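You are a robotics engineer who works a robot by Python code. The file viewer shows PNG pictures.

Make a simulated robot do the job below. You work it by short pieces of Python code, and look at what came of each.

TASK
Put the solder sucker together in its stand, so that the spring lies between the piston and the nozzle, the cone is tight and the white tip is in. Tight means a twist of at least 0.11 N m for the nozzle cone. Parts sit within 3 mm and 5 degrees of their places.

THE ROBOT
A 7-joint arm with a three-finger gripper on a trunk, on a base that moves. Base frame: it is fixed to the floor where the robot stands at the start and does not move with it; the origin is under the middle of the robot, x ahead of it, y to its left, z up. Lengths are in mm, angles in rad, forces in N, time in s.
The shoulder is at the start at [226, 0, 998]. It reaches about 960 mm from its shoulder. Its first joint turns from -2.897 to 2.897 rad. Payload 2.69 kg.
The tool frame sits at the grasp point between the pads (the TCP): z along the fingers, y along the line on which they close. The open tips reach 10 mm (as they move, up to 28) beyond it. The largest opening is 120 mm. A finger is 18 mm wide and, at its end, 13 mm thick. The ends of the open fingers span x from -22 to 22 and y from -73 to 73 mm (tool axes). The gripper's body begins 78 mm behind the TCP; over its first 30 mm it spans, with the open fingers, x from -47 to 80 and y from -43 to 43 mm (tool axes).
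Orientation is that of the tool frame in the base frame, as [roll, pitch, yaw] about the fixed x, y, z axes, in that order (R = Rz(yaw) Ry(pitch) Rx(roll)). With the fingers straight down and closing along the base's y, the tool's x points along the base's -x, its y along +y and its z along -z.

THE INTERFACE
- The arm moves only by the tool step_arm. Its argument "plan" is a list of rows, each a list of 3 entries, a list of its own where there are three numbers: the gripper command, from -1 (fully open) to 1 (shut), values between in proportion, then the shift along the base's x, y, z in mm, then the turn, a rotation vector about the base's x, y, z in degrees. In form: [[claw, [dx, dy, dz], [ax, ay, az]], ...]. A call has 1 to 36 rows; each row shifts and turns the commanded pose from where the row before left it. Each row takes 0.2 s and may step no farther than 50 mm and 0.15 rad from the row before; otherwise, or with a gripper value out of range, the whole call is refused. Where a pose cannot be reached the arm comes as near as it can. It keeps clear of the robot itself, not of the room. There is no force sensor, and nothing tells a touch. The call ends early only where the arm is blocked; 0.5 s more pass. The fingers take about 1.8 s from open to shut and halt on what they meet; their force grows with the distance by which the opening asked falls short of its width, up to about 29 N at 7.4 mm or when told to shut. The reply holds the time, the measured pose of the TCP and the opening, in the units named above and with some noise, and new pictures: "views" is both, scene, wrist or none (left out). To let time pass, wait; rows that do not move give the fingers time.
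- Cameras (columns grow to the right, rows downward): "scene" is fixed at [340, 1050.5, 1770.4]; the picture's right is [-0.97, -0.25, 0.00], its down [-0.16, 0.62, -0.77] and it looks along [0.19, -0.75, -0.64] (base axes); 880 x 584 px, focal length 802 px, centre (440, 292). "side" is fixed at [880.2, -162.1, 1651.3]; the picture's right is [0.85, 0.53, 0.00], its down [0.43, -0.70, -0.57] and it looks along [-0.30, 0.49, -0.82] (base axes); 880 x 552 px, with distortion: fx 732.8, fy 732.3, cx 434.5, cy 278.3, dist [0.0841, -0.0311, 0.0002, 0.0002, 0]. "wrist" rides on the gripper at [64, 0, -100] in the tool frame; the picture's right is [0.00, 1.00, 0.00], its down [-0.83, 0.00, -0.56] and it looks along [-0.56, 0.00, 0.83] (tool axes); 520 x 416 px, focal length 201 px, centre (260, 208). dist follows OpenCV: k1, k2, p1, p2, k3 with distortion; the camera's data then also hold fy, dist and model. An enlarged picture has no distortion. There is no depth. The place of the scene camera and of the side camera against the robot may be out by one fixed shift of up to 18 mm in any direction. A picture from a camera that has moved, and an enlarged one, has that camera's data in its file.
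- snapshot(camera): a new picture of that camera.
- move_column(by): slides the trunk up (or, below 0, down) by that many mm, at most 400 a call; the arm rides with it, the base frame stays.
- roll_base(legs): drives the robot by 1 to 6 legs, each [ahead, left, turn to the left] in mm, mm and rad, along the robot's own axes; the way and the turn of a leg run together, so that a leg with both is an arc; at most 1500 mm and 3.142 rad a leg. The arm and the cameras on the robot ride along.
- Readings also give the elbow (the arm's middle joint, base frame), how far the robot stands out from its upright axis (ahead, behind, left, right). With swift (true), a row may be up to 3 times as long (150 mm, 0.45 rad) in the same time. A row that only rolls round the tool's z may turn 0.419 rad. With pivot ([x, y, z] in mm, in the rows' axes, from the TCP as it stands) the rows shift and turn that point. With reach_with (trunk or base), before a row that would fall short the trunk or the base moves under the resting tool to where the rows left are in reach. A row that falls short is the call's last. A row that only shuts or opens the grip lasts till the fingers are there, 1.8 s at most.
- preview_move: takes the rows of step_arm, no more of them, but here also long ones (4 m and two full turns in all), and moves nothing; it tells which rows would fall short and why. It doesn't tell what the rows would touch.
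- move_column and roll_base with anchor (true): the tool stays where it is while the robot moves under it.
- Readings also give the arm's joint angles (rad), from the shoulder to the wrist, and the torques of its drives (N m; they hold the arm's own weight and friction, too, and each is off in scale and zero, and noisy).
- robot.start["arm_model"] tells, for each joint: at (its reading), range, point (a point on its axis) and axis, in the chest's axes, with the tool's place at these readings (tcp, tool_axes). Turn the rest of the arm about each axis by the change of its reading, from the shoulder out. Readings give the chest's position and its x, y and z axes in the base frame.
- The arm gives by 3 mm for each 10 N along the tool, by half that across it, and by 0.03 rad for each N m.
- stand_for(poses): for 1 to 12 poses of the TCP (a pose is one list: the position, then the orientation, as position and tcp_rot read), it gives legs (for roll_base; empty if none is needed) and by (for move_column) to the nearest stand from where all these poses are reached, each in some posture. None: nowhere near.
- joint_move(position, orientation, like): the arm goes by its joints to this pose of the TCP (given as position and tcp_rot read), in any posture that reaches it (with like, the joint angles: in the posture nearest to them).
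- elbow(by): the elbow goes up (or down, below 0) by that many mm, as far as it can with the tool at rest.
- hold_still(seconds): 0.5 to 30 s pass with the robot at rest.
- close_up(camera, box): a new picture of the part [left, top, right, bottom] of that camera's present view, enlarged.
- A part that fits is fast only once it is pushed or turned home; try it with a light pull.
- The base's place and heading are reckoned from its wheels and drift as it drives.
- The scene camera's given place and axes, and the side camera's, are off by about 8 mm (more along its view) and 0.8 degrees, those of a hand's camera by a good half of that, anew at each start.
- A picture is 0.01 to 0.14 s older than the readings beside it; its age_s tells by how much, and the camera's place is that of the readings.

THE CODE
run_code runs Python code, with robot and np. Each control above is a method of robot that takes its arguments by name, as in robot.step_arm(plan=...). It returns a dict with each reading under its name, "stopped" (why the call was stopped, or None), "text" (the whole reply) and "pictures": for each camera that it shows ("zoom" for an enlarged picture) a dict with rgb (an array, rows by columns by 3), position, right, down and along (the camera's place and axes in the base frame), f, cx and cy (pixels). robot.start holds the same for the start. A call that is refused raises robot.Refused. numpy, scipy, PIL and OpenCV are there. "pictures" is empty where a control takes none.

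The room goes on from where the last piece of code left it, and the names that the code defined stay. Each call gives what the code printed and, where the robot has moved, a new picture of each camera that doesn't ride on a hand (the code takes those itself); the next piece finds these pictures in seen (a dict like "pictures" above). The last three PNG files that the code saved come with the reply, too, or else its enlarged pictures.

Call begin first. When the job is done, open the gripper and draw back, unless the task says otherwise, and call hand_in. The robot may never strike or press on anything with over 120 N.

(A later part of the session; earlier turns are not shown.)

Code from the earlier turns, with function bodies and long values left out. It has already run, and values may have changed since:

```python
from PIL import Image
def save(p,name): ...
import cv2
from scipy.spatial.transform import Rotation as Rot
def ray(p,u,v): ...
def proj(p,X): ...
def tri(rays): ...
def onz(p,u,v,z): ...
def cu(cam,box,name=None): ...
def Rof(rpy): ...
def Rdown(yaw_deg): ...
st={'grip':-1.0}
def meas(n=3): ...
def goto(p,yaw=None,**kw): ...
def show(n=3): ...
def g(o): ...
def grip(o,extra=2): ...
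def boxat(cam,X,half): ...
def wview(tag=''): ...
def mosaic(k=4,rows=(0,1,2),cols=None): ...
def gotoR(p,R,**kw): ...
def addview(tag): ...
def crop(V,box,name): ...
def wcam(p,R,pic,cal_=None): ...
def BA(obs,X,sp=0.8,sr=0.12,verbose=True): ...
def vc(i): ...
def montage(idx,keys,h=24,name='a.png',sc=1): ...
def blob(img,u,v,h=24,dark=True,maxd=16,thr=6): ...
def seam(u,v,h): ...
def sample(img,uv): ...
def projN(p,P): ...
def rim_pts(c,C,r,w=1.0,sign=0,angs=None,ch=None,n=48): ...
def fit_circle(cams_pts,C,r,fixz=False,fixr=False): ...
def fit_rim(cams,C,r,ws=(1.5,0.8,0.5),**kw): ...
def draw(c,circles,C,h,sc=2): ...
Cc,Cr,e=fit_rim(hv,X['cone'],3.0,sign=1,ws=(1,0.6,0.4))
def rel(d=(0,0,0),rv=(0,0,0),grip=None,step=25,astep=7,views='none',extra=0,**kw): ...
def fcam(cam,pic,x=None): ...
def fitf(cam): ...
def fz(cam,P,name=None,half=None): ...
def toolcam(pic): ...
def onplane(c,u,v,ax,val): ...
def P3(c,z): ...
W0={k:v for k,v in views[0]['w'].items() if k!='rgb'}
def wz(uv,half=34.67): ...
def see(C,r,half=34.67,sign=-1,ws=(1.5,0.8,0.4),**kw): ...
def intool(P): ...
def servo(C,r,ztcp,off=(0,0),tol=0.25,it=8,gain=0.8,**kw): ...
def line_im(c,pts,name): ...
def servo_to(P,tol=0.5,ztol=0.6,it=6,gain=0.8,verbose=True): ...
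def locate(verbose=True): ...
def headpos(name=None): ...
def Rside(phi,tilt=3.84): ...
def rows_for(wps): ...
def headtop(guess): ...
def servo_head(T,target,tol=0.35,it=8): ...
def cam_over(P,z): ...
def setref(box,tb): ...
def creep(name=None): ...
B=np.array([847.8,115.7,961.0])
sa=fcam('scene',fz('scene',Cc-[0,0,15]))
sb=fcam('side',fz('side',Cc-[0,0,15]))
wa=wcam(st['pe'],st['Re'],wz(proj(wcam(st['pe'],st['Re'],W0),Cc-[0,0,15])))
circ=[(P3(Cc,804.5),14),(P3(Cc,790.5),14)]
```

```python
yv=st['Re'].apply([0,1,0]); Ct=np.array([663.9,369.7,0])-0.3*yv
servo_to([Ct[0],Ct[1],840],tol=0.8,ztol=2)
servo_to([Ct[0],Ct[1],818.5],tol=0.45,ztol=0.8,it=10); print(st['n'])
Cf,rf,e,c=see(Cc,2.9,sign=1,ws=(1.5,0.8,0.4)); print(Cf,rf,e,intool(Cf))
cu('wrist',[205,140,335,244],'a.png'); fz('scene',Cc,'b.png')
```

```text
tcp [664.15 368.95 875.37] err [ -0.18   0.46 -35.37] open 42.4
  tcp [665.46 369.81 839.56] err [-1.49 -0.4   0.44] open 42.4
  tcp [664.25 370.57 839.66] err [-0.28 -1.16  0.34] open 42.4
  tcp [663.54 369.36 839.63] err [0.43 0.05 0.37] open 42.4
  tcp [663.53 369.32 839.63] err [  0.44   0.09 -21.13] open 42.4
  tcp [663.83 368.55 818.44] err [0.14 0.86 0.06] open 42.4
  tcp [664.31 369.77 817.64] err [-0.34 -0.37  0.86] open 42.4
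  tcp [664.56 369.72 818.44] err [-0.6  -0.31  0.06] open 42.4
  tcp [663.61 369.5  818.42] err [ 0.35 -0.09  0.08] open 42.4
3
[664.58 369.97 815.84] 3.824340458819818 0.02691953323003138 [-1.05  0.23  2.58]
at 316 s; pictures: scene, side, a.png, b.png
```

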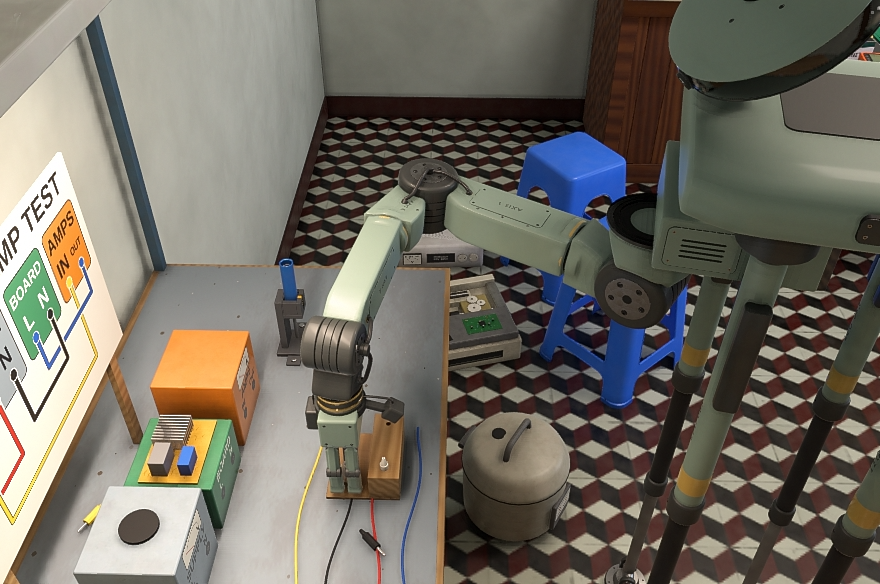

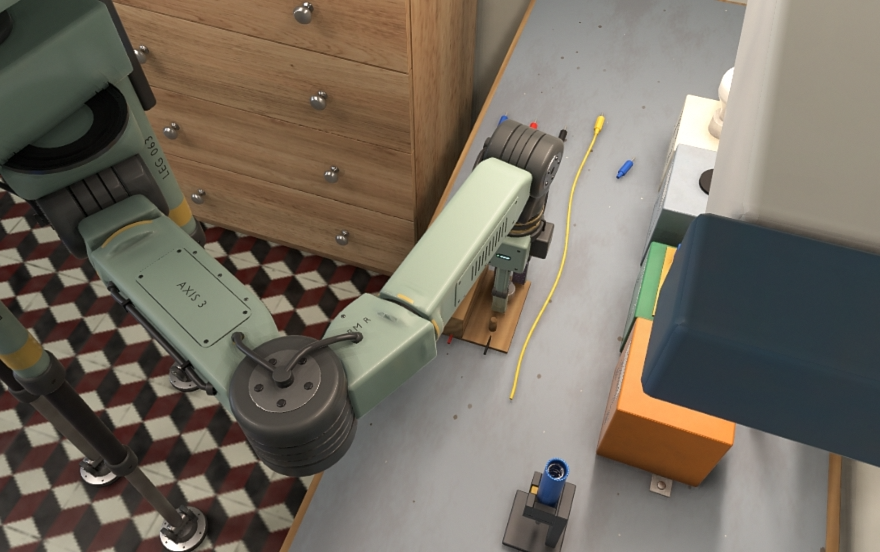

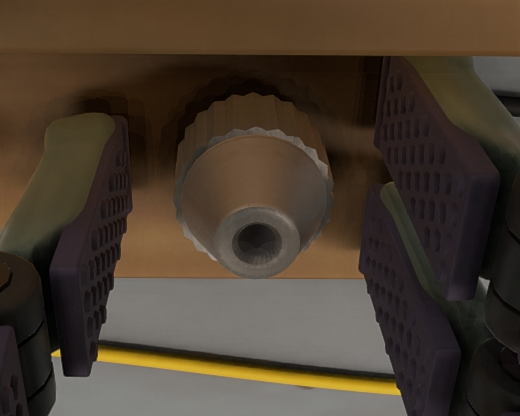

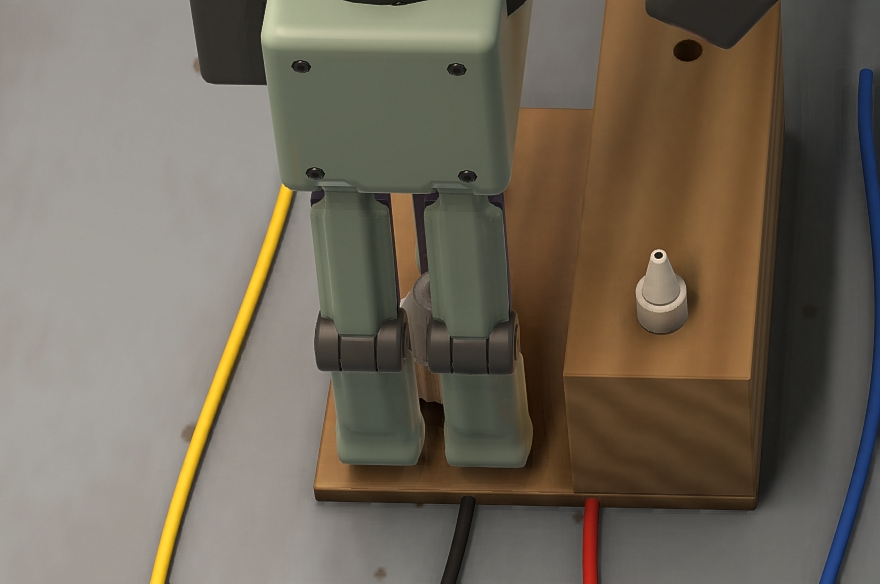

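```python
grip(30,extra=1); rel(grip=1.0,extra=4); locate(); print(st['T'])
wz0=wcam(st['pe'],st['Re'],cu('wrist',[225,150,305,214],'a.png')); pe0,Re0=st['pe'].copy(),st['Re']
setref([205,140,335,244],(200,130,315,280))
rel([0,0,4],step=2); creep(); robot.hold_still(seconds=6); creep()
rel([0,0,8],step=8); creep(); rel([0,0,-6],step=8); creep()
rel([0,0,50],step=4); creep('b.png'); locate()
fz('scene',Cc+[0,0,40],'c.png')
```

```text
loc [663.6  369.46 818.36] sd [0.09 0.13 0.17] yaw,tx,ty [13.27  0.04 -0.14] | cmd [664.99 364.14 823.02] meas [663.2 370.4 819. ] n 3 maxres 0.10 open 25.0
[-0.25 16.54  9.58 -1.52  0.12  0.14  0.09]
  shift px 0 0 score 0.96 open 25.0
  shift px 0 0 score 0.95 open 25.0
  shift px 0 0 score 0.95 open 25.0
  shift px 0 0 score 0.96 open 25.0
  shift px 0 0 score 0.86 open 25.0
loc [661.88 368.81 875.03] sd [0.06 0.09 0.14] yaw,tx,ty [13.25 -0.03 -0.15] | cmd [664.99 364.14 879.02] meas [661.3 369.4 876.1] n 10 maxres 0.27 open 25.0
at 331 s; pictures: scene, side, a.png, b.png, c.png
```

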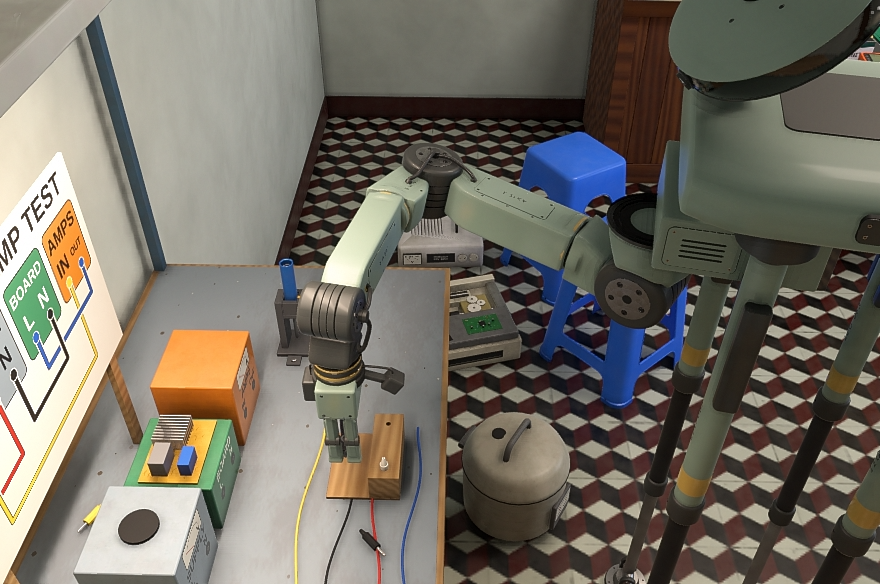

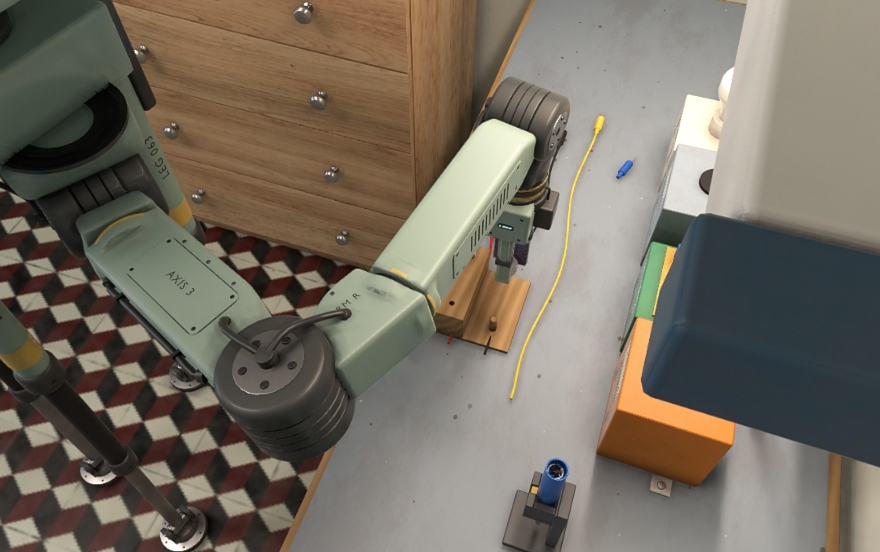

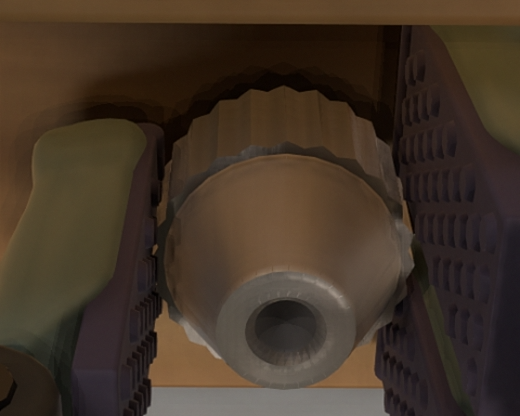

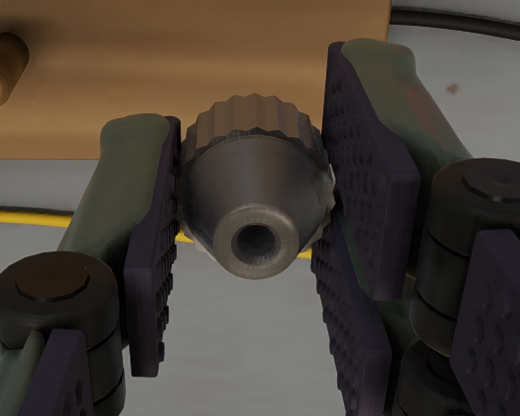

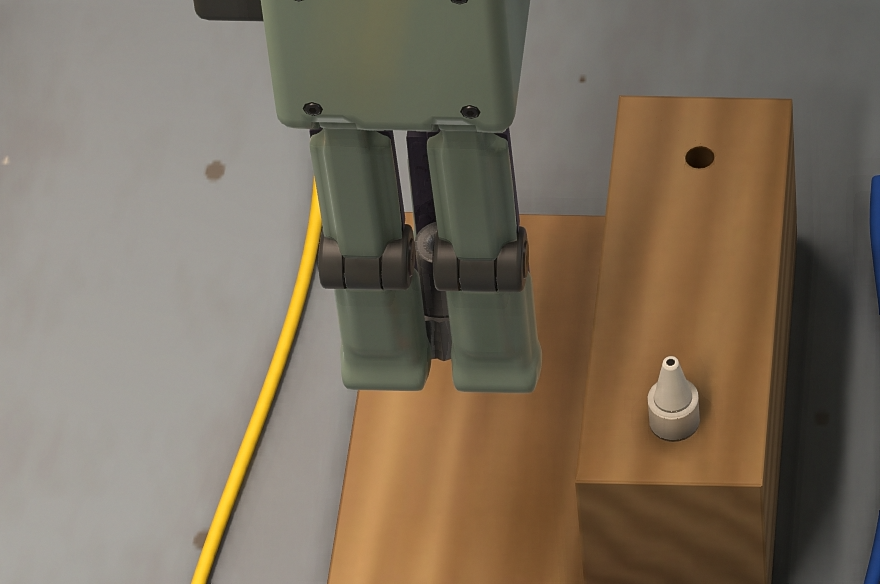

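```python
goto([690,290,940],-65,step=6,astep=4); creep()
dirn=np.array([-0.42,0.907,0]); axr=np.cross([0,0,-1],dirn)
Rt_=Rot.from_rotvec(np.radians(52)*axr)*Rdown(-65)
print(robot.preview_move(plan=rows_for([([690,290,940],Rt_)]))['text'])
gotoR([690,290,940],Rt_,astep=3); creep(); p,R=meas(1)
z=fz('scene',p+R.apply([0,0,22]))
Image.fromarray(cv2.resize(z['rgb'][192:392,310:570],None,fx=3,fy=3,interpolation=cv2.INTER_CUBIC)).save('a.png'); print(z['f']/((p-z['position'])@z['along']))
```

```text
shift px 0 1 score 0.36 open 25.0
every row is in reach
  shift px 1 0 score 0.40 open 25.0
4.1409463347466495
at 339 s; pictures: scene, side, a.png
```

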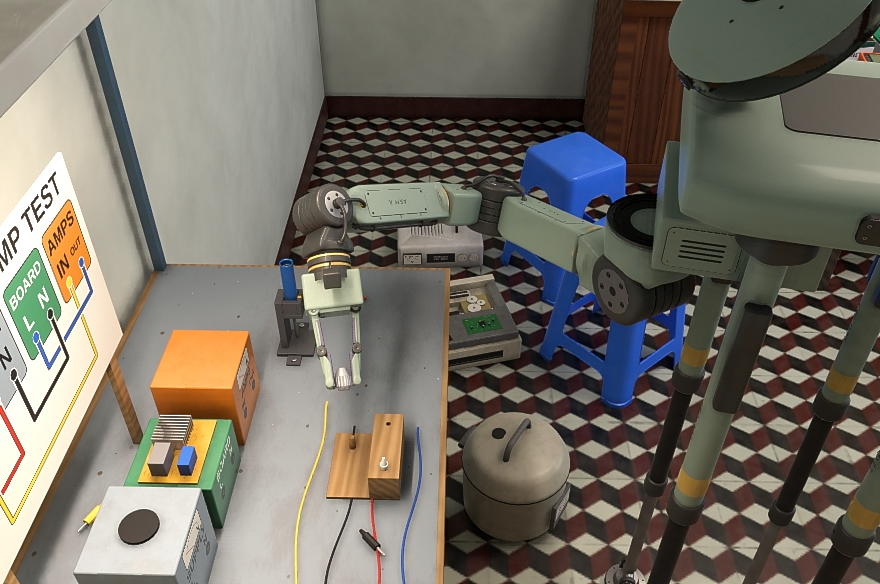

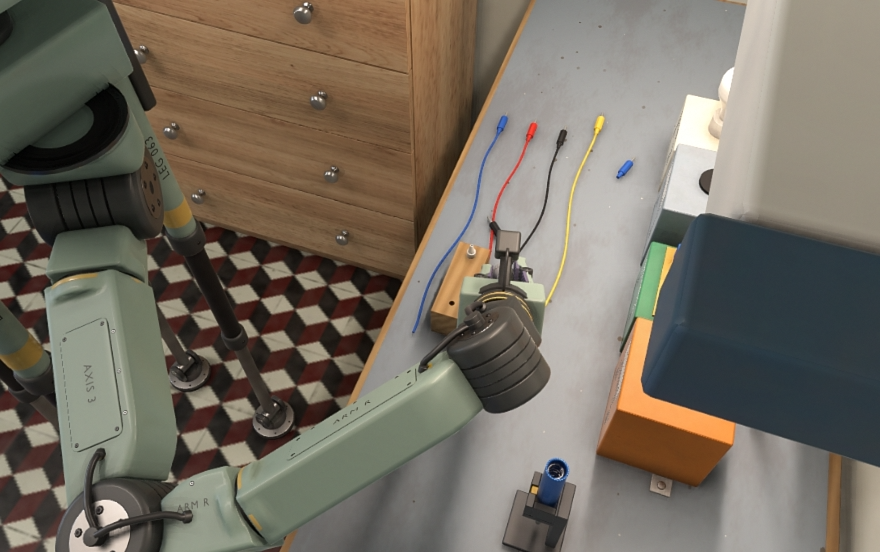

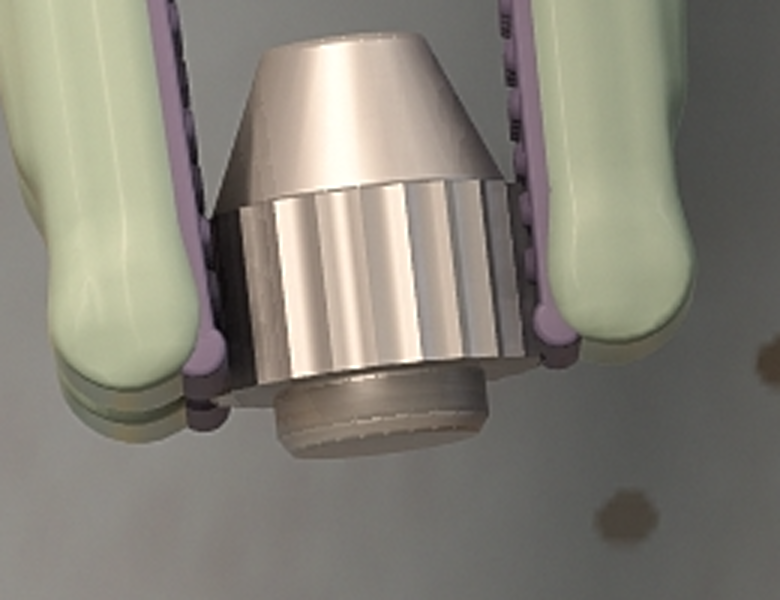

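```python
gotoR([700,270,945],Rdown(-62),astep=3,step=6); creep()
for P in ([765,170,960],[785,150,1010],[849.5,111,1010]):
    goto(P,step=6); 
    if creep()<20: break
yv=Rdown(-62).apply([0,1,0])
Bs,rb,e=fit_rim([fcam('scene',fz('scene',B))],B,11,ws=(0.8,0.5),sign=-1,ch=[-1,0,1],fixz=True,fixr=True); print('mouth',Bs,rb,e)
Tt=B-0.3*yv
servo_to([Tt[0],Tt[1],1000],tol=0.4,ztol=0.8,it=10); locate()
sa=fcam('scene',fz('scene',B+[0,0,10])); sb=fcam('side',fz('side',B+[0,0,10])); wa=wcam(st['pe'],st['Re'],wz(proj(wcam(st['pe'],st['Re'],W0),B+[0,0,15])))
def cone_circ(): 
    f=lambda z: st['pe']+st['Re'].apply([0,0.3,z])
    return [(f(2.55),5.7),(f(28.15),13.5),(f(34.15),7.5),(B,11),(B-[0,0,20],11)]
Image.fromarray(np.hstack([draw(c,cone_circ(),B+[0,0,12],h,sc=s) for c,h,s in ((sa,100,2),(sb,100,2),(wa,200,1))])).save('a.png')
```

```text
shift px 0 0 score 0.45 open 25.0
  shift px 2 0 score 0.30 open 25.0
  shift px 1 0 score 0.31 open 25.0
  shift px 0 2 score 0.29 open 25.0
mouth [848.13 115.75 961.  ] 11.000279569497561 0.14198828851550527
  tcp [ 850.62  114.58 1006.29] err [-3.08  0.98 -6.29] open 25.0
  tcp [848.51 115.36 999.15] err [-0.98  0.2   0.85] open 25.0
  tcp [ 847.53  115.06 1000.09] err [ 0.    0.49 -0.09] open 25.0
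  tcp [847.28 116.09 999.91] err [ 0.25 -0.53  0.09] open 25.0
  tcp [847.32 116.09 999.98] err [ 0.21 -0.53  0.02] open 25.0
  tcp [847.6  115.11 999.87] err [-0.06  0.45  0.13] open 25.0
  tcp [847.31 116.13 999.72] err [ 0.23 -0.58  0.28] open 25.0
  tcp [847.59 115.16 999.65] err [-0.05  0.4   0.35] open 25.0
  tcp [848.57 115.46 999.52] err [-1.04  0.1   0.48] open 25.0
  tcp [ 847.58  115.22 1000.48] err [-0.05  0.34 -0.48] open 25.0
loc [ 847.6   115.2  1000.49] sd [0.21 0.35 0.18] yaw,tx,ty [-61.78  -0.12   0.24] | cmd [ 845.89  111.79 1005.18] meas [ 846.4  115.9 1001.1] n 7 maxres 0.15 open 25.0
at 363 s; pictures: scene, side, a.png
```

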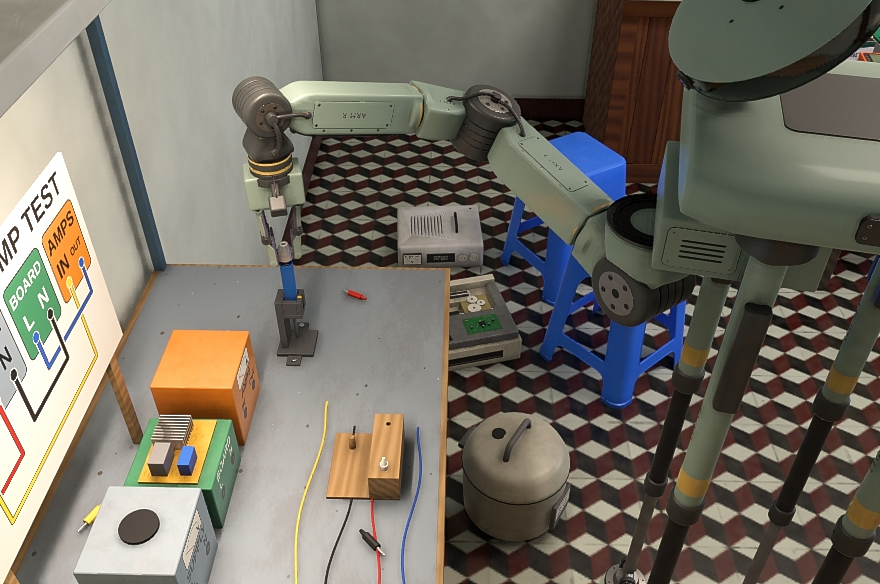

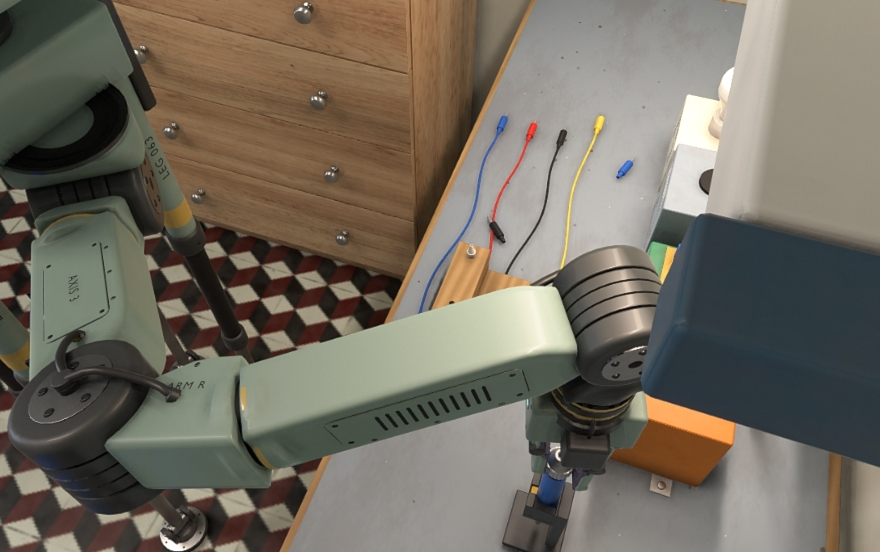

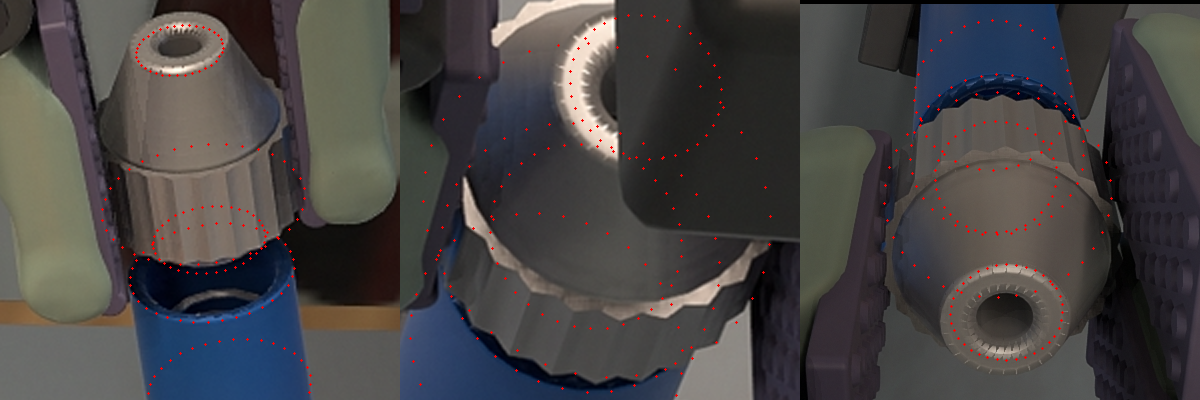

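```python
def tq(n=4):
    meas(n); return st['T']
def stat(n=4):
    locate(False); T=tq(n); print('z %.2f'%st['pe'][2],'xy',st['pe'][:2],'cmdz %.1f'%st['cp'][2],'diff %.2f'%(st['pe'][2]-st['cp'][2]),'T',np.round(T,3).tolist(),'J7 %.3f'%st['J'][6],'open %.1f'%st['open'])
    return T
T0=stat()
rel([0,0,-3],step=1.5); T0=stat()
for i in range(9):
    rel([0,0,-1]); T=stat()
    if T0[1]-T[1]>1.3: break
fz('scene',B+[0,0,10],'a.png'); cu('wrist',[205,140,335,244],'b.png')
```

```text
z 1000.44 xy [847.59 115.19] cmdz 1005.2 diff -4.74 T [-0.478, 19.912, 8.97, -2.745, 0.1, 0.148, 0.088] J7 -1.309 open 25.0
z 997.71 xy [847.36 116.32] cmdz 1002.2 diff -4.47 T [-0.432, 19.798, 9.005, -2.713, 0.12, 0.12, 0.092] J7 -1.304 open 25.0
z 996.70 xy [847.62 115.38] cmdz 1001.2 diff -4.48 T [-0.47, 19.825, 9.185, -2.685, 0.115, 0.12, 0.09] J7 -1.306 open 25.0
z 996.76 xy [847.64 115.37] cmdz 1000.2 diff -3.42 T [-0.383, 19.838, 9.05, -2.655, 0.11, 0.118, 0.073] J7 -1.306 open 25.0
z 995.10 xy [847.47 115.73] cmdz 999.2 diff -4.08 T [-0.318, 19.855, 9.135, -2.775, 0.112, 0.135, 0.085] J7 -1.304 open 25.0
z 993.85 xy [847.56 115.86] cmdz 998.2 diff -4.33 T [-0.368, 20.005, 9.265, -2.86, 0.1, 0.13, 0.1] J7 -1.304 open 25.0
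z 993.83 xy [847.46 115.83] cmdz 997.2 diff -3.36 T [-0.25, 18.692, 7.995, -2.45, 0.13, 0.18, 0.103] J7 -1.304 open 25.0
z 993.83 xy [847.34 115.85] cmdz 996.2 diff -2.35 T [-0.195, 17.905, 7.478, -2.255, 0.162, 0.215, 0.092] J7 -1.302 open 25.0
at 387 s; pictures: scene, side, a.png, b.png
```

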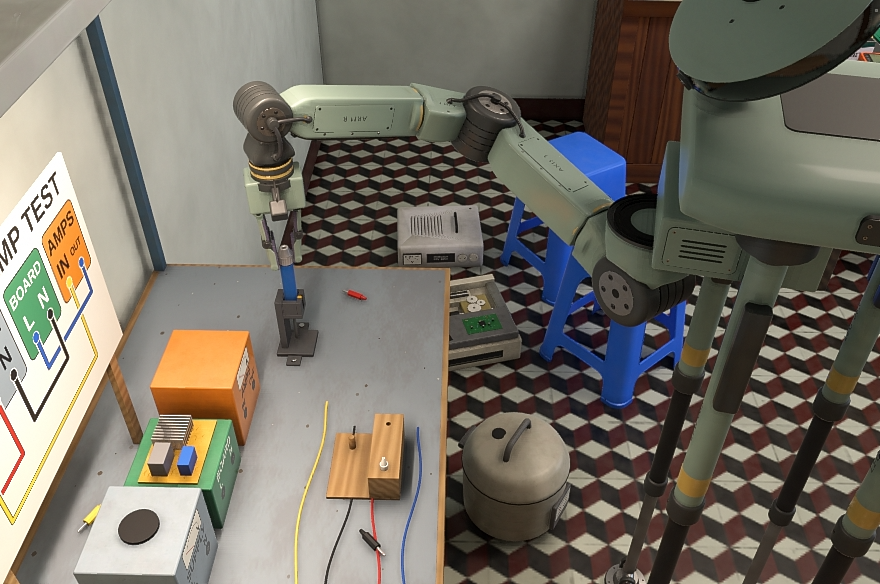

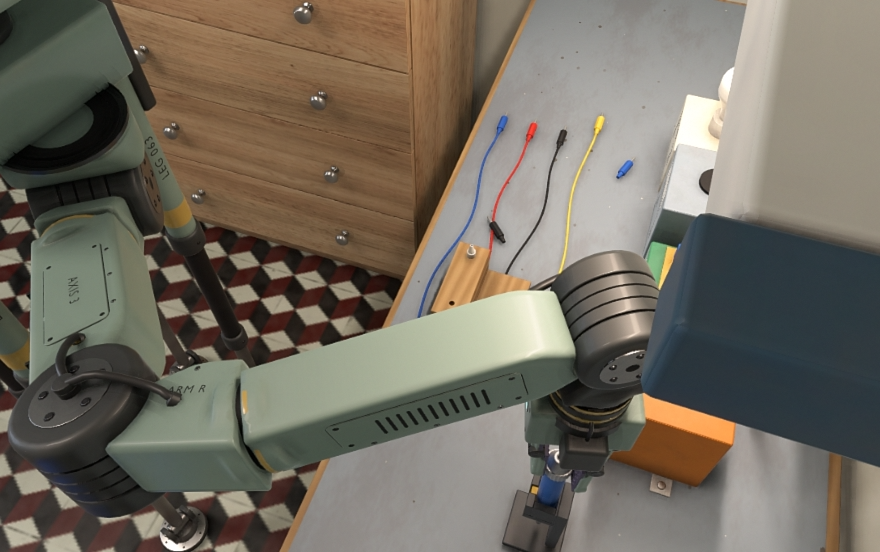

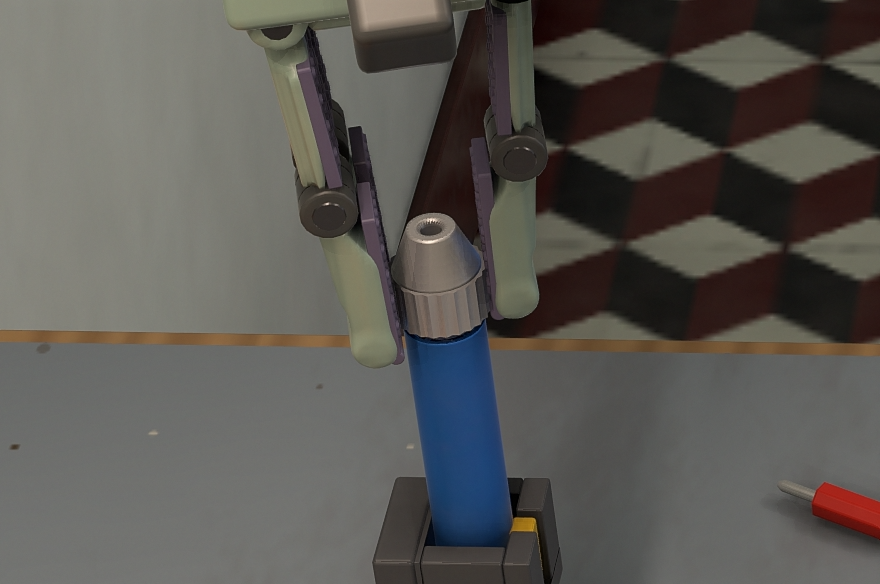

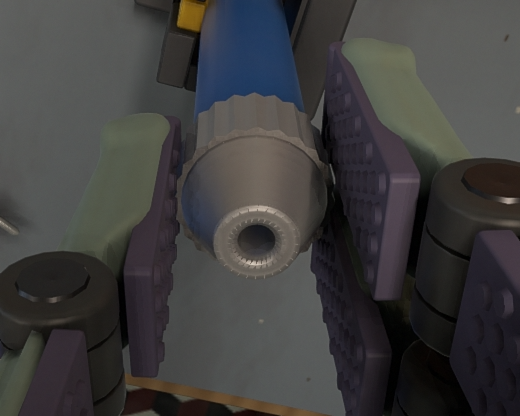

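```python
turned=0
for i in range(6):
    rel(rv=[0,0,-15],astep=5); turned+=15; print(turned,end=' '); T=stat(3)
    if abs(T[6]-0.09)>0.07: break
fz('scene',B+[0,0,10],'a.png'); cu('wrist',[205,140,335,244],'b.png')
```

```text
15 z 993.70 xy [847.06 115.48] cmdz 996.2 diff -2.49 T [-0.223, 18.567, 8.19, -2.637, 0.127, 0.19, 0.12] J7 -1.042 open 25.0
30 z 993.65 xy [846.45 115.6 ] cmdz 996.2 diff -2.53 T [-0.54, 17.447, 7.02, -2.313, 0.27, 0.32, 0.117] J7 -0.782 open 25.0
45 z 993.57 xy [846.91 115.93] cmdz 996.2 diff -2.61 T [-0.717, 17.53, 7.47, -2.567, 0.28, 0.117, 0.133] J7 -0.529 open 25.0
60 z 993.53 xy [847.04 115.88] cmdz 996.2 diff -2.65 T [-0.43, 18.18, 7.95, -2.87, 0.183, 0.26, 0.127] J7 -0.276 open 25.0
75 z 993.43 xy [847.15 115.34] cmdz 996.2 diff -2.75 T [-0.007, 17.46, 7.0, -3.177, -0.02, 0.34, 0.08] J7 -0.023 open 25.0
90 z 993.44 xy [846.9  115.73] cmdz 996.2 diff -2.74 T [-0.727, 17.883, 7.92, -3.253, 0.253, 0.127, 0.103] J7 0.232 open 25.0
at 405 s; pictures: scene, side, a.png, b.png
```

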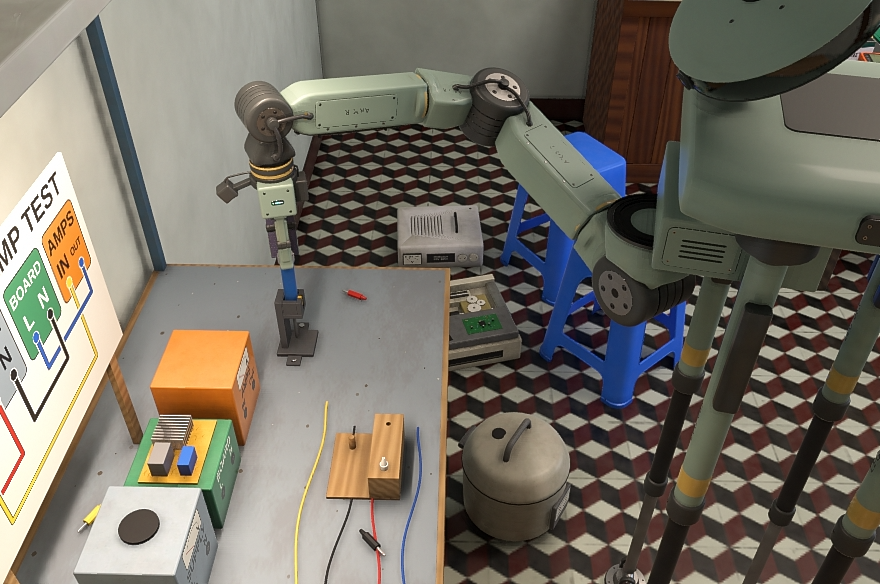

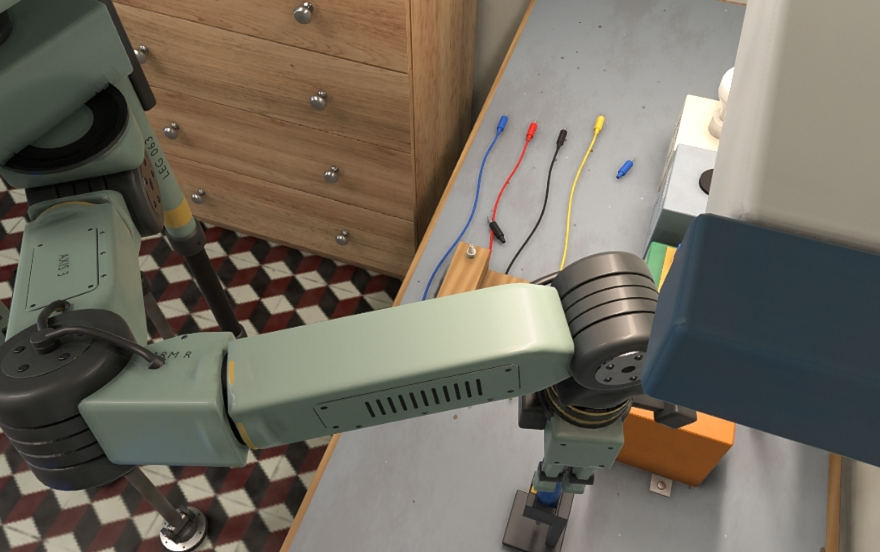

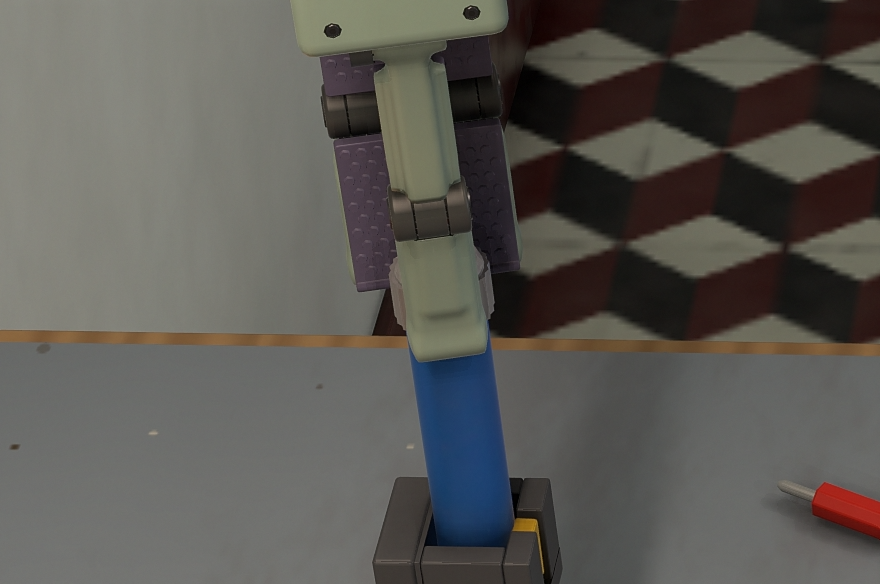

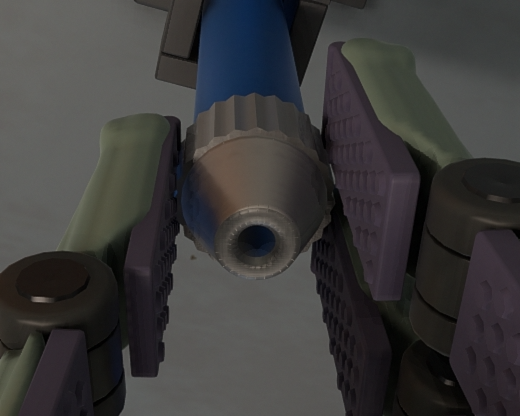

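```python
def screw(stepdeg=25,jmax=2.9,zstop=989.6,lim=0.08):
    global turned
    while st['J'][6]+np.radians(stepdeg)<jmax:
        dz=-1.5*stepdeg/360
        rel([0,0,dz],rv=[0,0,-stepdeg],astep=6); turned+=stepdeg; print(turned,end=' '); T=stat(3)
        if T[6]-0.09>lim or st['pe'][2]<zstop: print('halt'); return False
    return True
screw()
fz('scene',B+[0,0,10],'a.png'); cu('wrist',[205,140,335,244],'b.png')
```

```text
115 z 993.31 xy [847.69 115.57] cmdz 996.1 diff -2.77 T [-0.137, 17.277, 6.983, -3.077, -0.013, 0.32, 0.107] J7 0.670 open 25.0
140 z 993.16 xy [847.56 115.79] cmdz 996.0 diff -2.82 T [-0.747, 16.947, 7.133, -3.167, 0.337, 0.187, 0.11] J7 1.098 open 25.0
165 z 993.02 xy [847.8  115.18] cmdz 995.9 diff -2.85 T [-0.44, 17.84, 7.627, -3.51, 0.323, 0.53, 0.103] J7 1.532 open 25.0
190 z 993.03 xy [847.06 116.32] cmdz 995.8 diff -2.74 T [-0.527, 17.767, 7.64, -3.417, 0.3, 0.267, 0.1] J7 1.981 open 25.0
215 z 992.97 xy [847.66 116.08] cmdz 995.7 diff -2.69 T [-0.8, 17.99, 7.987, -3.703, 0.09, -0.077, 0.12] J7 2.419 open 25.0
240 z 992.83 xy [847.76 115.04] cmdz 995.6 diff -2.73 T [-0.217, 17.87, 7.51, -3.92, 0.073, 0.257, 0.113] J7 2.836 open 25.0
at 426 s; pictures: scene, side, a.png, b.png
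```

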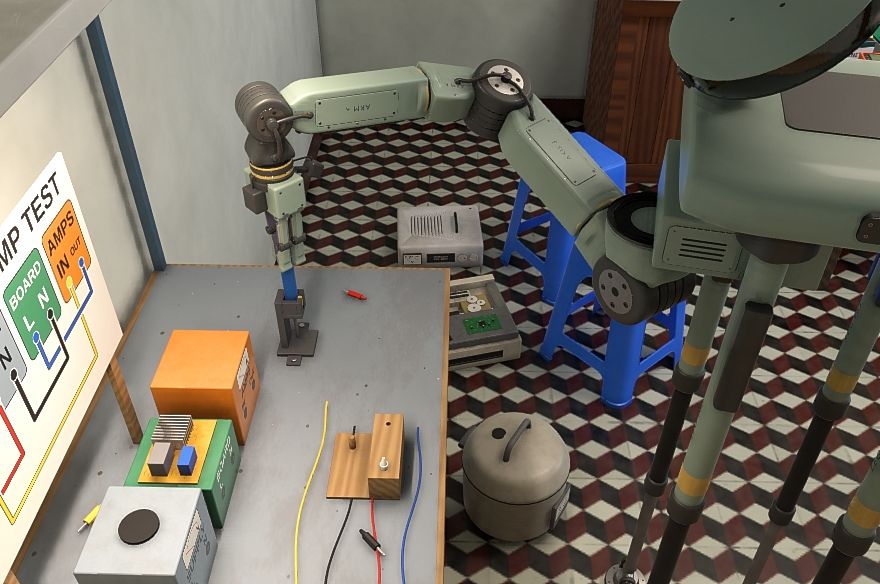

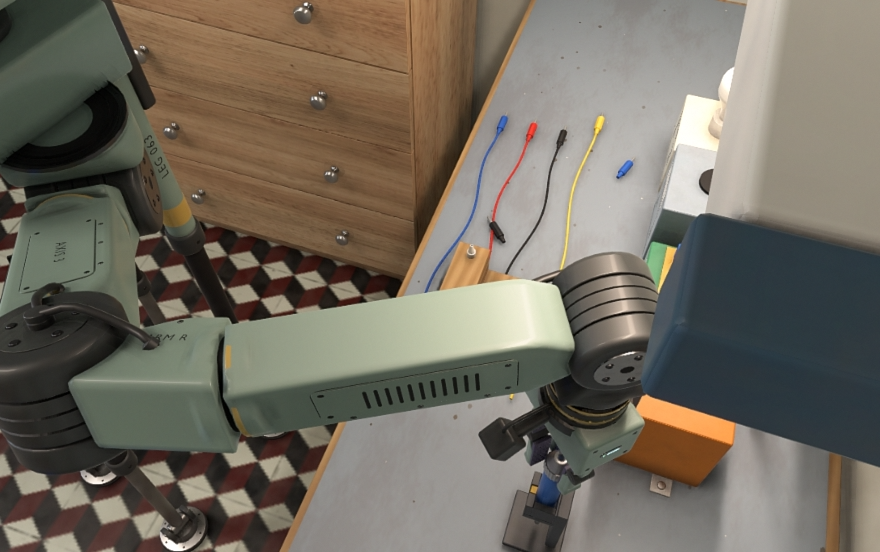

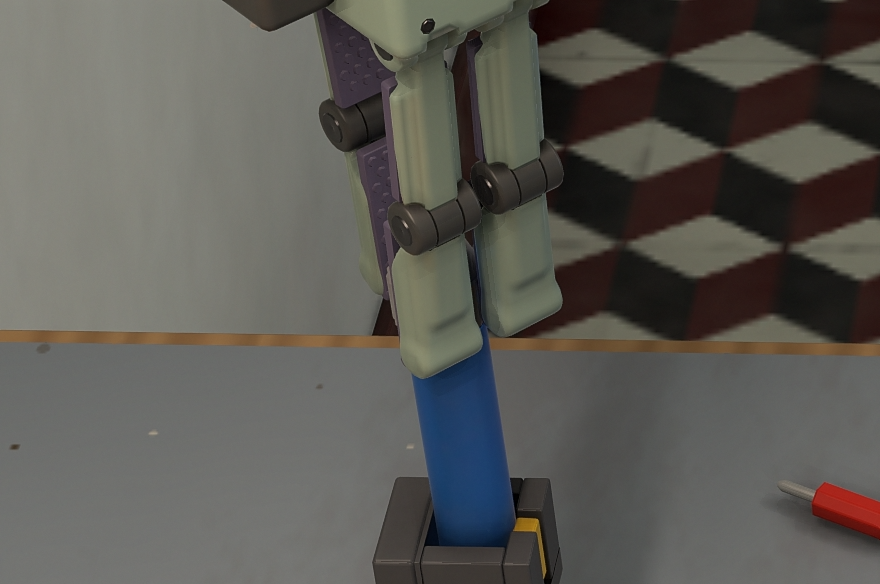

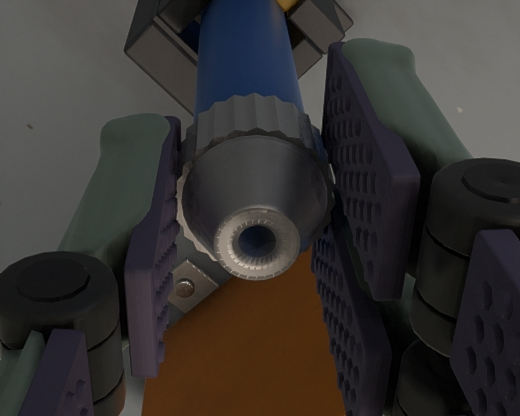

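```python
Bc_=np.array([847.7,115.65])
def regrip(zc,ask=22,jto=-2.85):
    rel([0,0,1.6]); grip(40,extra=1)
    meas(1); back=np.degrees(st['J'][6]-jto); rel(rv=[0,0,back],astep=20)
    yv=st['cR'].apply([0,1,0]); servo_to([Bc_[0]-0.3*yv[0],Bc_[1]-0.3*yv[1],zc],tol=0.7,ztol=0.7,verbose=False)
    T=stat(8); 
    grip(ask,extra=5); stat(); return T
Tfree=regrip(993.6)
cu('wrist',[205,140,335,244],'a.png')
rel([0,0,-0.7])
screw(30,zstop=990.5)
cu('wrist',[205,140,335,244],'b.png')
```

```text
z 993.48 xy [847.79 115.51] cmdz 997.2 diff -3.68 T [-0.396, 19.812, 9.066, -2.259, 0.124, 0.161, 0.097] J7 -2.784 open 40.0
z 993.43 xy [847.82 115.49] cmdz 997.2 diff -3.73 T [-0.48, 19.925, 8.965, -2.318, 0.143, 0.158, 0.088] J7 -2.784 open 25.3
270 z 993.33 xy [846.58 114.89] cmdz 996.3 diff -3.00 T [-0.407, 18.383, 7.897, -2.337, 0.193, 0.28, 0.123] J7 -2.267 open 25.3
300 z 993.12 xy [846.64 115.28] cmdz 996.2 diff -3.09 T [-0.907, 18.25, 8.16, -2.443, 0.363, 0.077, 0.11] J7 -1.752 open 25.3
330 z 993.21 xy [846.28 116.5 ] cmdz 996.1 diff -2.87 T [-0.4, 19.43, 9.0, -3.377, 0.147, 0.17, 0.123] J7 -1.243 open 25.3
360 z 993.00 xy [847.06 115.87] cmdz 996.0 diff -2.96 T [-0.433, 19.317, 8.93, -3.983, 0.12, 0.13, 0.083] J7 -0.733 open 25.3
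390 z 992.99 xy [846.49 116.33] cmdz 995.8 diff -2.85 T [-0.597, 19.253, 8.987, -3.92, 0.157, 0.1, 0.107] J7 -0.211 open 25.3
420 z 992.85 xy [846.48 116.04] cmdz 995.7 diff -2.86 T [-0.543, 19.073, 8.893, -3.88, 0.14, 0.11, 0.1] J7 0.314 open 25.3
450 z 992.78 xy [846.76 115.37] cmdz 995.6 diff -2.81 T [-0.213, 19.07, 8.703, -4.02, 0.063, 0.167, 0.083] J7 0.829 open 25.3
480 z 992.53 xy [847.33 115.93] cmdz 995.5 diff -2.93 T [-0.69, 18.22, 8.087, -3.497, 0.173, 0.097, 0.077] J7 1.360 open 25.3
510 z 992.54 xy [847.59 115.73] cmdz 995.3 diff -2.80 T [-0.507, 19.21, 8.937, -3.897, 0.13, 0.06, 0.093] J7 1.885 open 25.3
540 z 992.96 xy [847.63 116.36] cmdz 995.2 diff -2.24 T [-0.427, 19.34, 8.957, -3.877, 0.13, 0.153, 0.103] J7 2.407 open 25.3
at 476 s; pictures: scene, side, a.png, b.png
```

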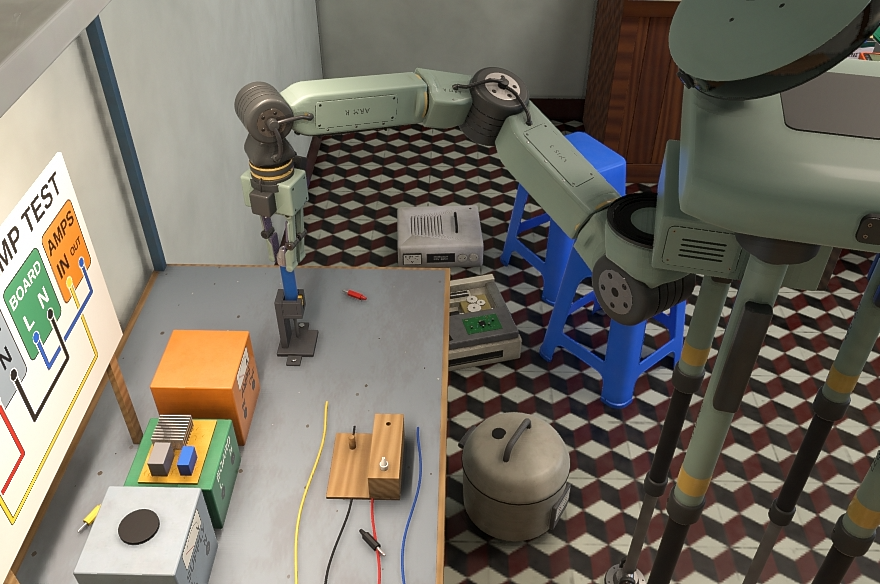

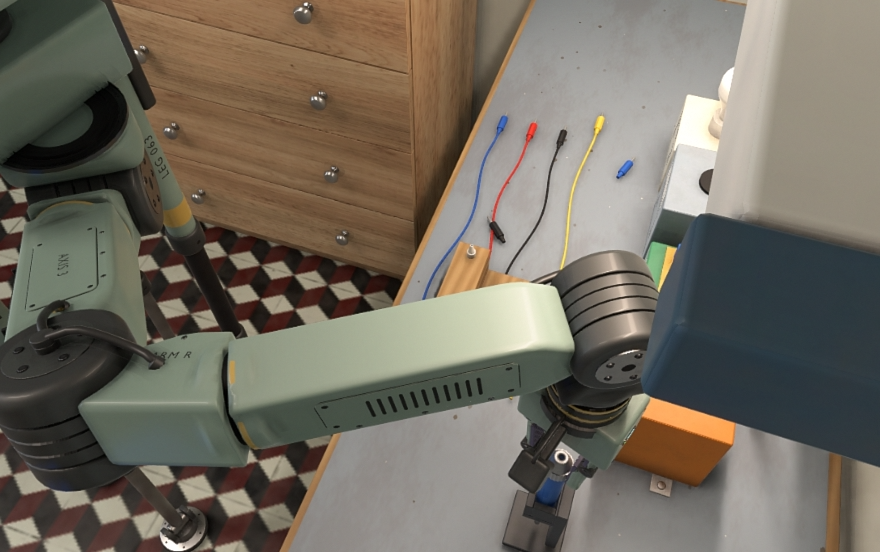

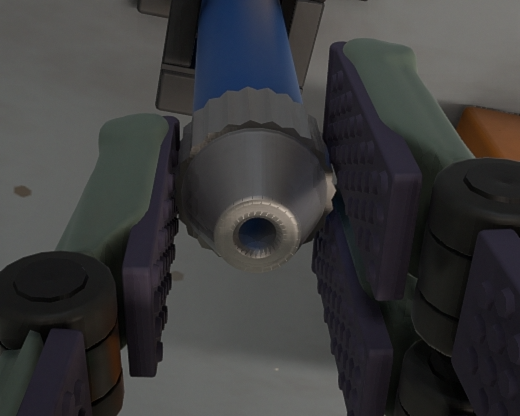

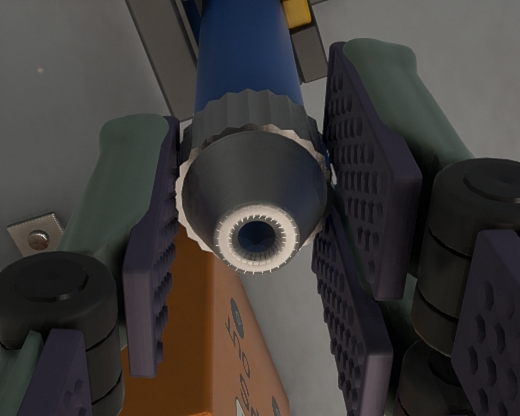

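```python
def regrip(zc,ask=22,jto=-2.85,up=0.0):
    if up: rel([0,0,up])
    grip(40,extra=1)
    meas(1); back=np.degrees(st['J'][6]-jto); rel(rv=[0,0,back],astep=20)
    yv=st['cR'].apply([0,1,0]); servo_to([Bc_[0]-0.3*yv[0],Bc_[1]-0.3*yv[1],zc],tol=0.7,ztol=0.7,verbose=False)
    T=stat(8); 
    grip(ask,extra=5); stat(); return T
Tfree=regrip(992.2)
cu('wrist',[205,140,335,244],'a.png')
rel([0,0,-1.2])
screw(25,zstop=989.5)
cu('wrist',[205,140,335,244],'b.png'); fz('scene',B+[0,0,10],'c.png')
```

```text
z 992.87 xy [847.25 115.33] cmdz 995.2 diff -2.33 T [-0.359, 19.819, 9.032, -2.222, 0.131, 0.172, 0.102] J7 -2.803 open 39.5
z 992.82 xy [847.13 115.3 ] cmdz 995.2 diff -2.38 T [-0.34, 19.873, 9.045, -2.322, 0.12, 0.16, 0.1] J7 -2.803 open 25.2
565 z 992.75 xy [846.99 115.28] cmdz 993.9 diff -1.15 T [-0.513, 18.593, 8.183, -2.073, 0.253, 0.133, 0.11] J7 -2.372 open 25.2
590 z 992.57 xy [847.54 115.75] cmdz 993.8 diff -1.23 T [-1.04, 18.52, 8.443, -2.257, 0.287, -0.24, 0.127] J7 -1.941 open 25.2
615 z 992.57 xy [847.36 116.16] cmdz 993.7 diff -1.13 T [-0.703, 18.333, 8.117, -2.633, 0.207, 0.117, 0.103] J7 -1.508 open 25.2
640 z 992.38 xy [847.36 115.85] cmdz 993.6 diff -1.22 T [-0.563, 18.37, 8.137, -2.94, 0.203, 0.133, 0.09] J7 -1.086 open 25.2
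665 z 992.31 xy [848.1  116.03] cmdz 993.5 diff -1.18 T [-0.737, 18.323, 8.253, -3.257, 0.257, 0.043, 0.103] J7 -0.667 open 25.2
690 z 992.16 xy [847.46 116.17] cmdz 993.4 diff -1.23 T [-0.697, 19.21, 8.903, -3.837, 0.24, 0.083, 0.09] J7 -0.239 open 25.2
715 z 991.97 xy [846.5  115.65] cmdz 993.3 diff -1.31 T [-0.887, 19.043, 9.167, -3.67, 0.413, 0.0, 0.097] J7 0.201 open 25.2
740 z 991.87 xy [847.11 116.16] cmdz 993.2 diff -1.31 T [-0.523, 19.24, 8.98, -3.767, 0.16, 0.063, 0.1] J7 0.637 open 25.2
765 z 991.72 xy [847.23 116.08] cmdz 993.1 diff -1.35 T [-0.523, 18.98, 8.727, -4.083, 0.153, 0.137, 0.107] J7 1.061 open 25.2
790 z 991.59 xy [846.91 115.5 ] cmdz 993.0 diff -1.38 T [-0.547, 18.923, 8.707, -4.03, 0.113, 0.12, 0.103] J7 1.503 open 25.2
815 z 991.59 xy [846.81 114.8 ] cmdz 992.9 diff -1.27 T [-0.073, 19.007, 8.68, -4.087, -0.017, 0.223, 0.123] J7 1.937 open 25.2
840 z 991.51 xy [846.73 115.66] cmdz 992.8 diff -1.25 T [-0.46, 19.007, 8.79, -3.907, 0.137, 0.137, 0.093] J7 2.388 open 25.2
865 z 991.45 xy [846.9  115.94] cmdz 992.7 diff -1.20 T [-0.657, 18.877, 8.597, -4.277, 0.193, 0.133, 0.097] J7 2.803 open 25.2
at 535 s; pictures: scene, side, a.png, b.png, c.png
```

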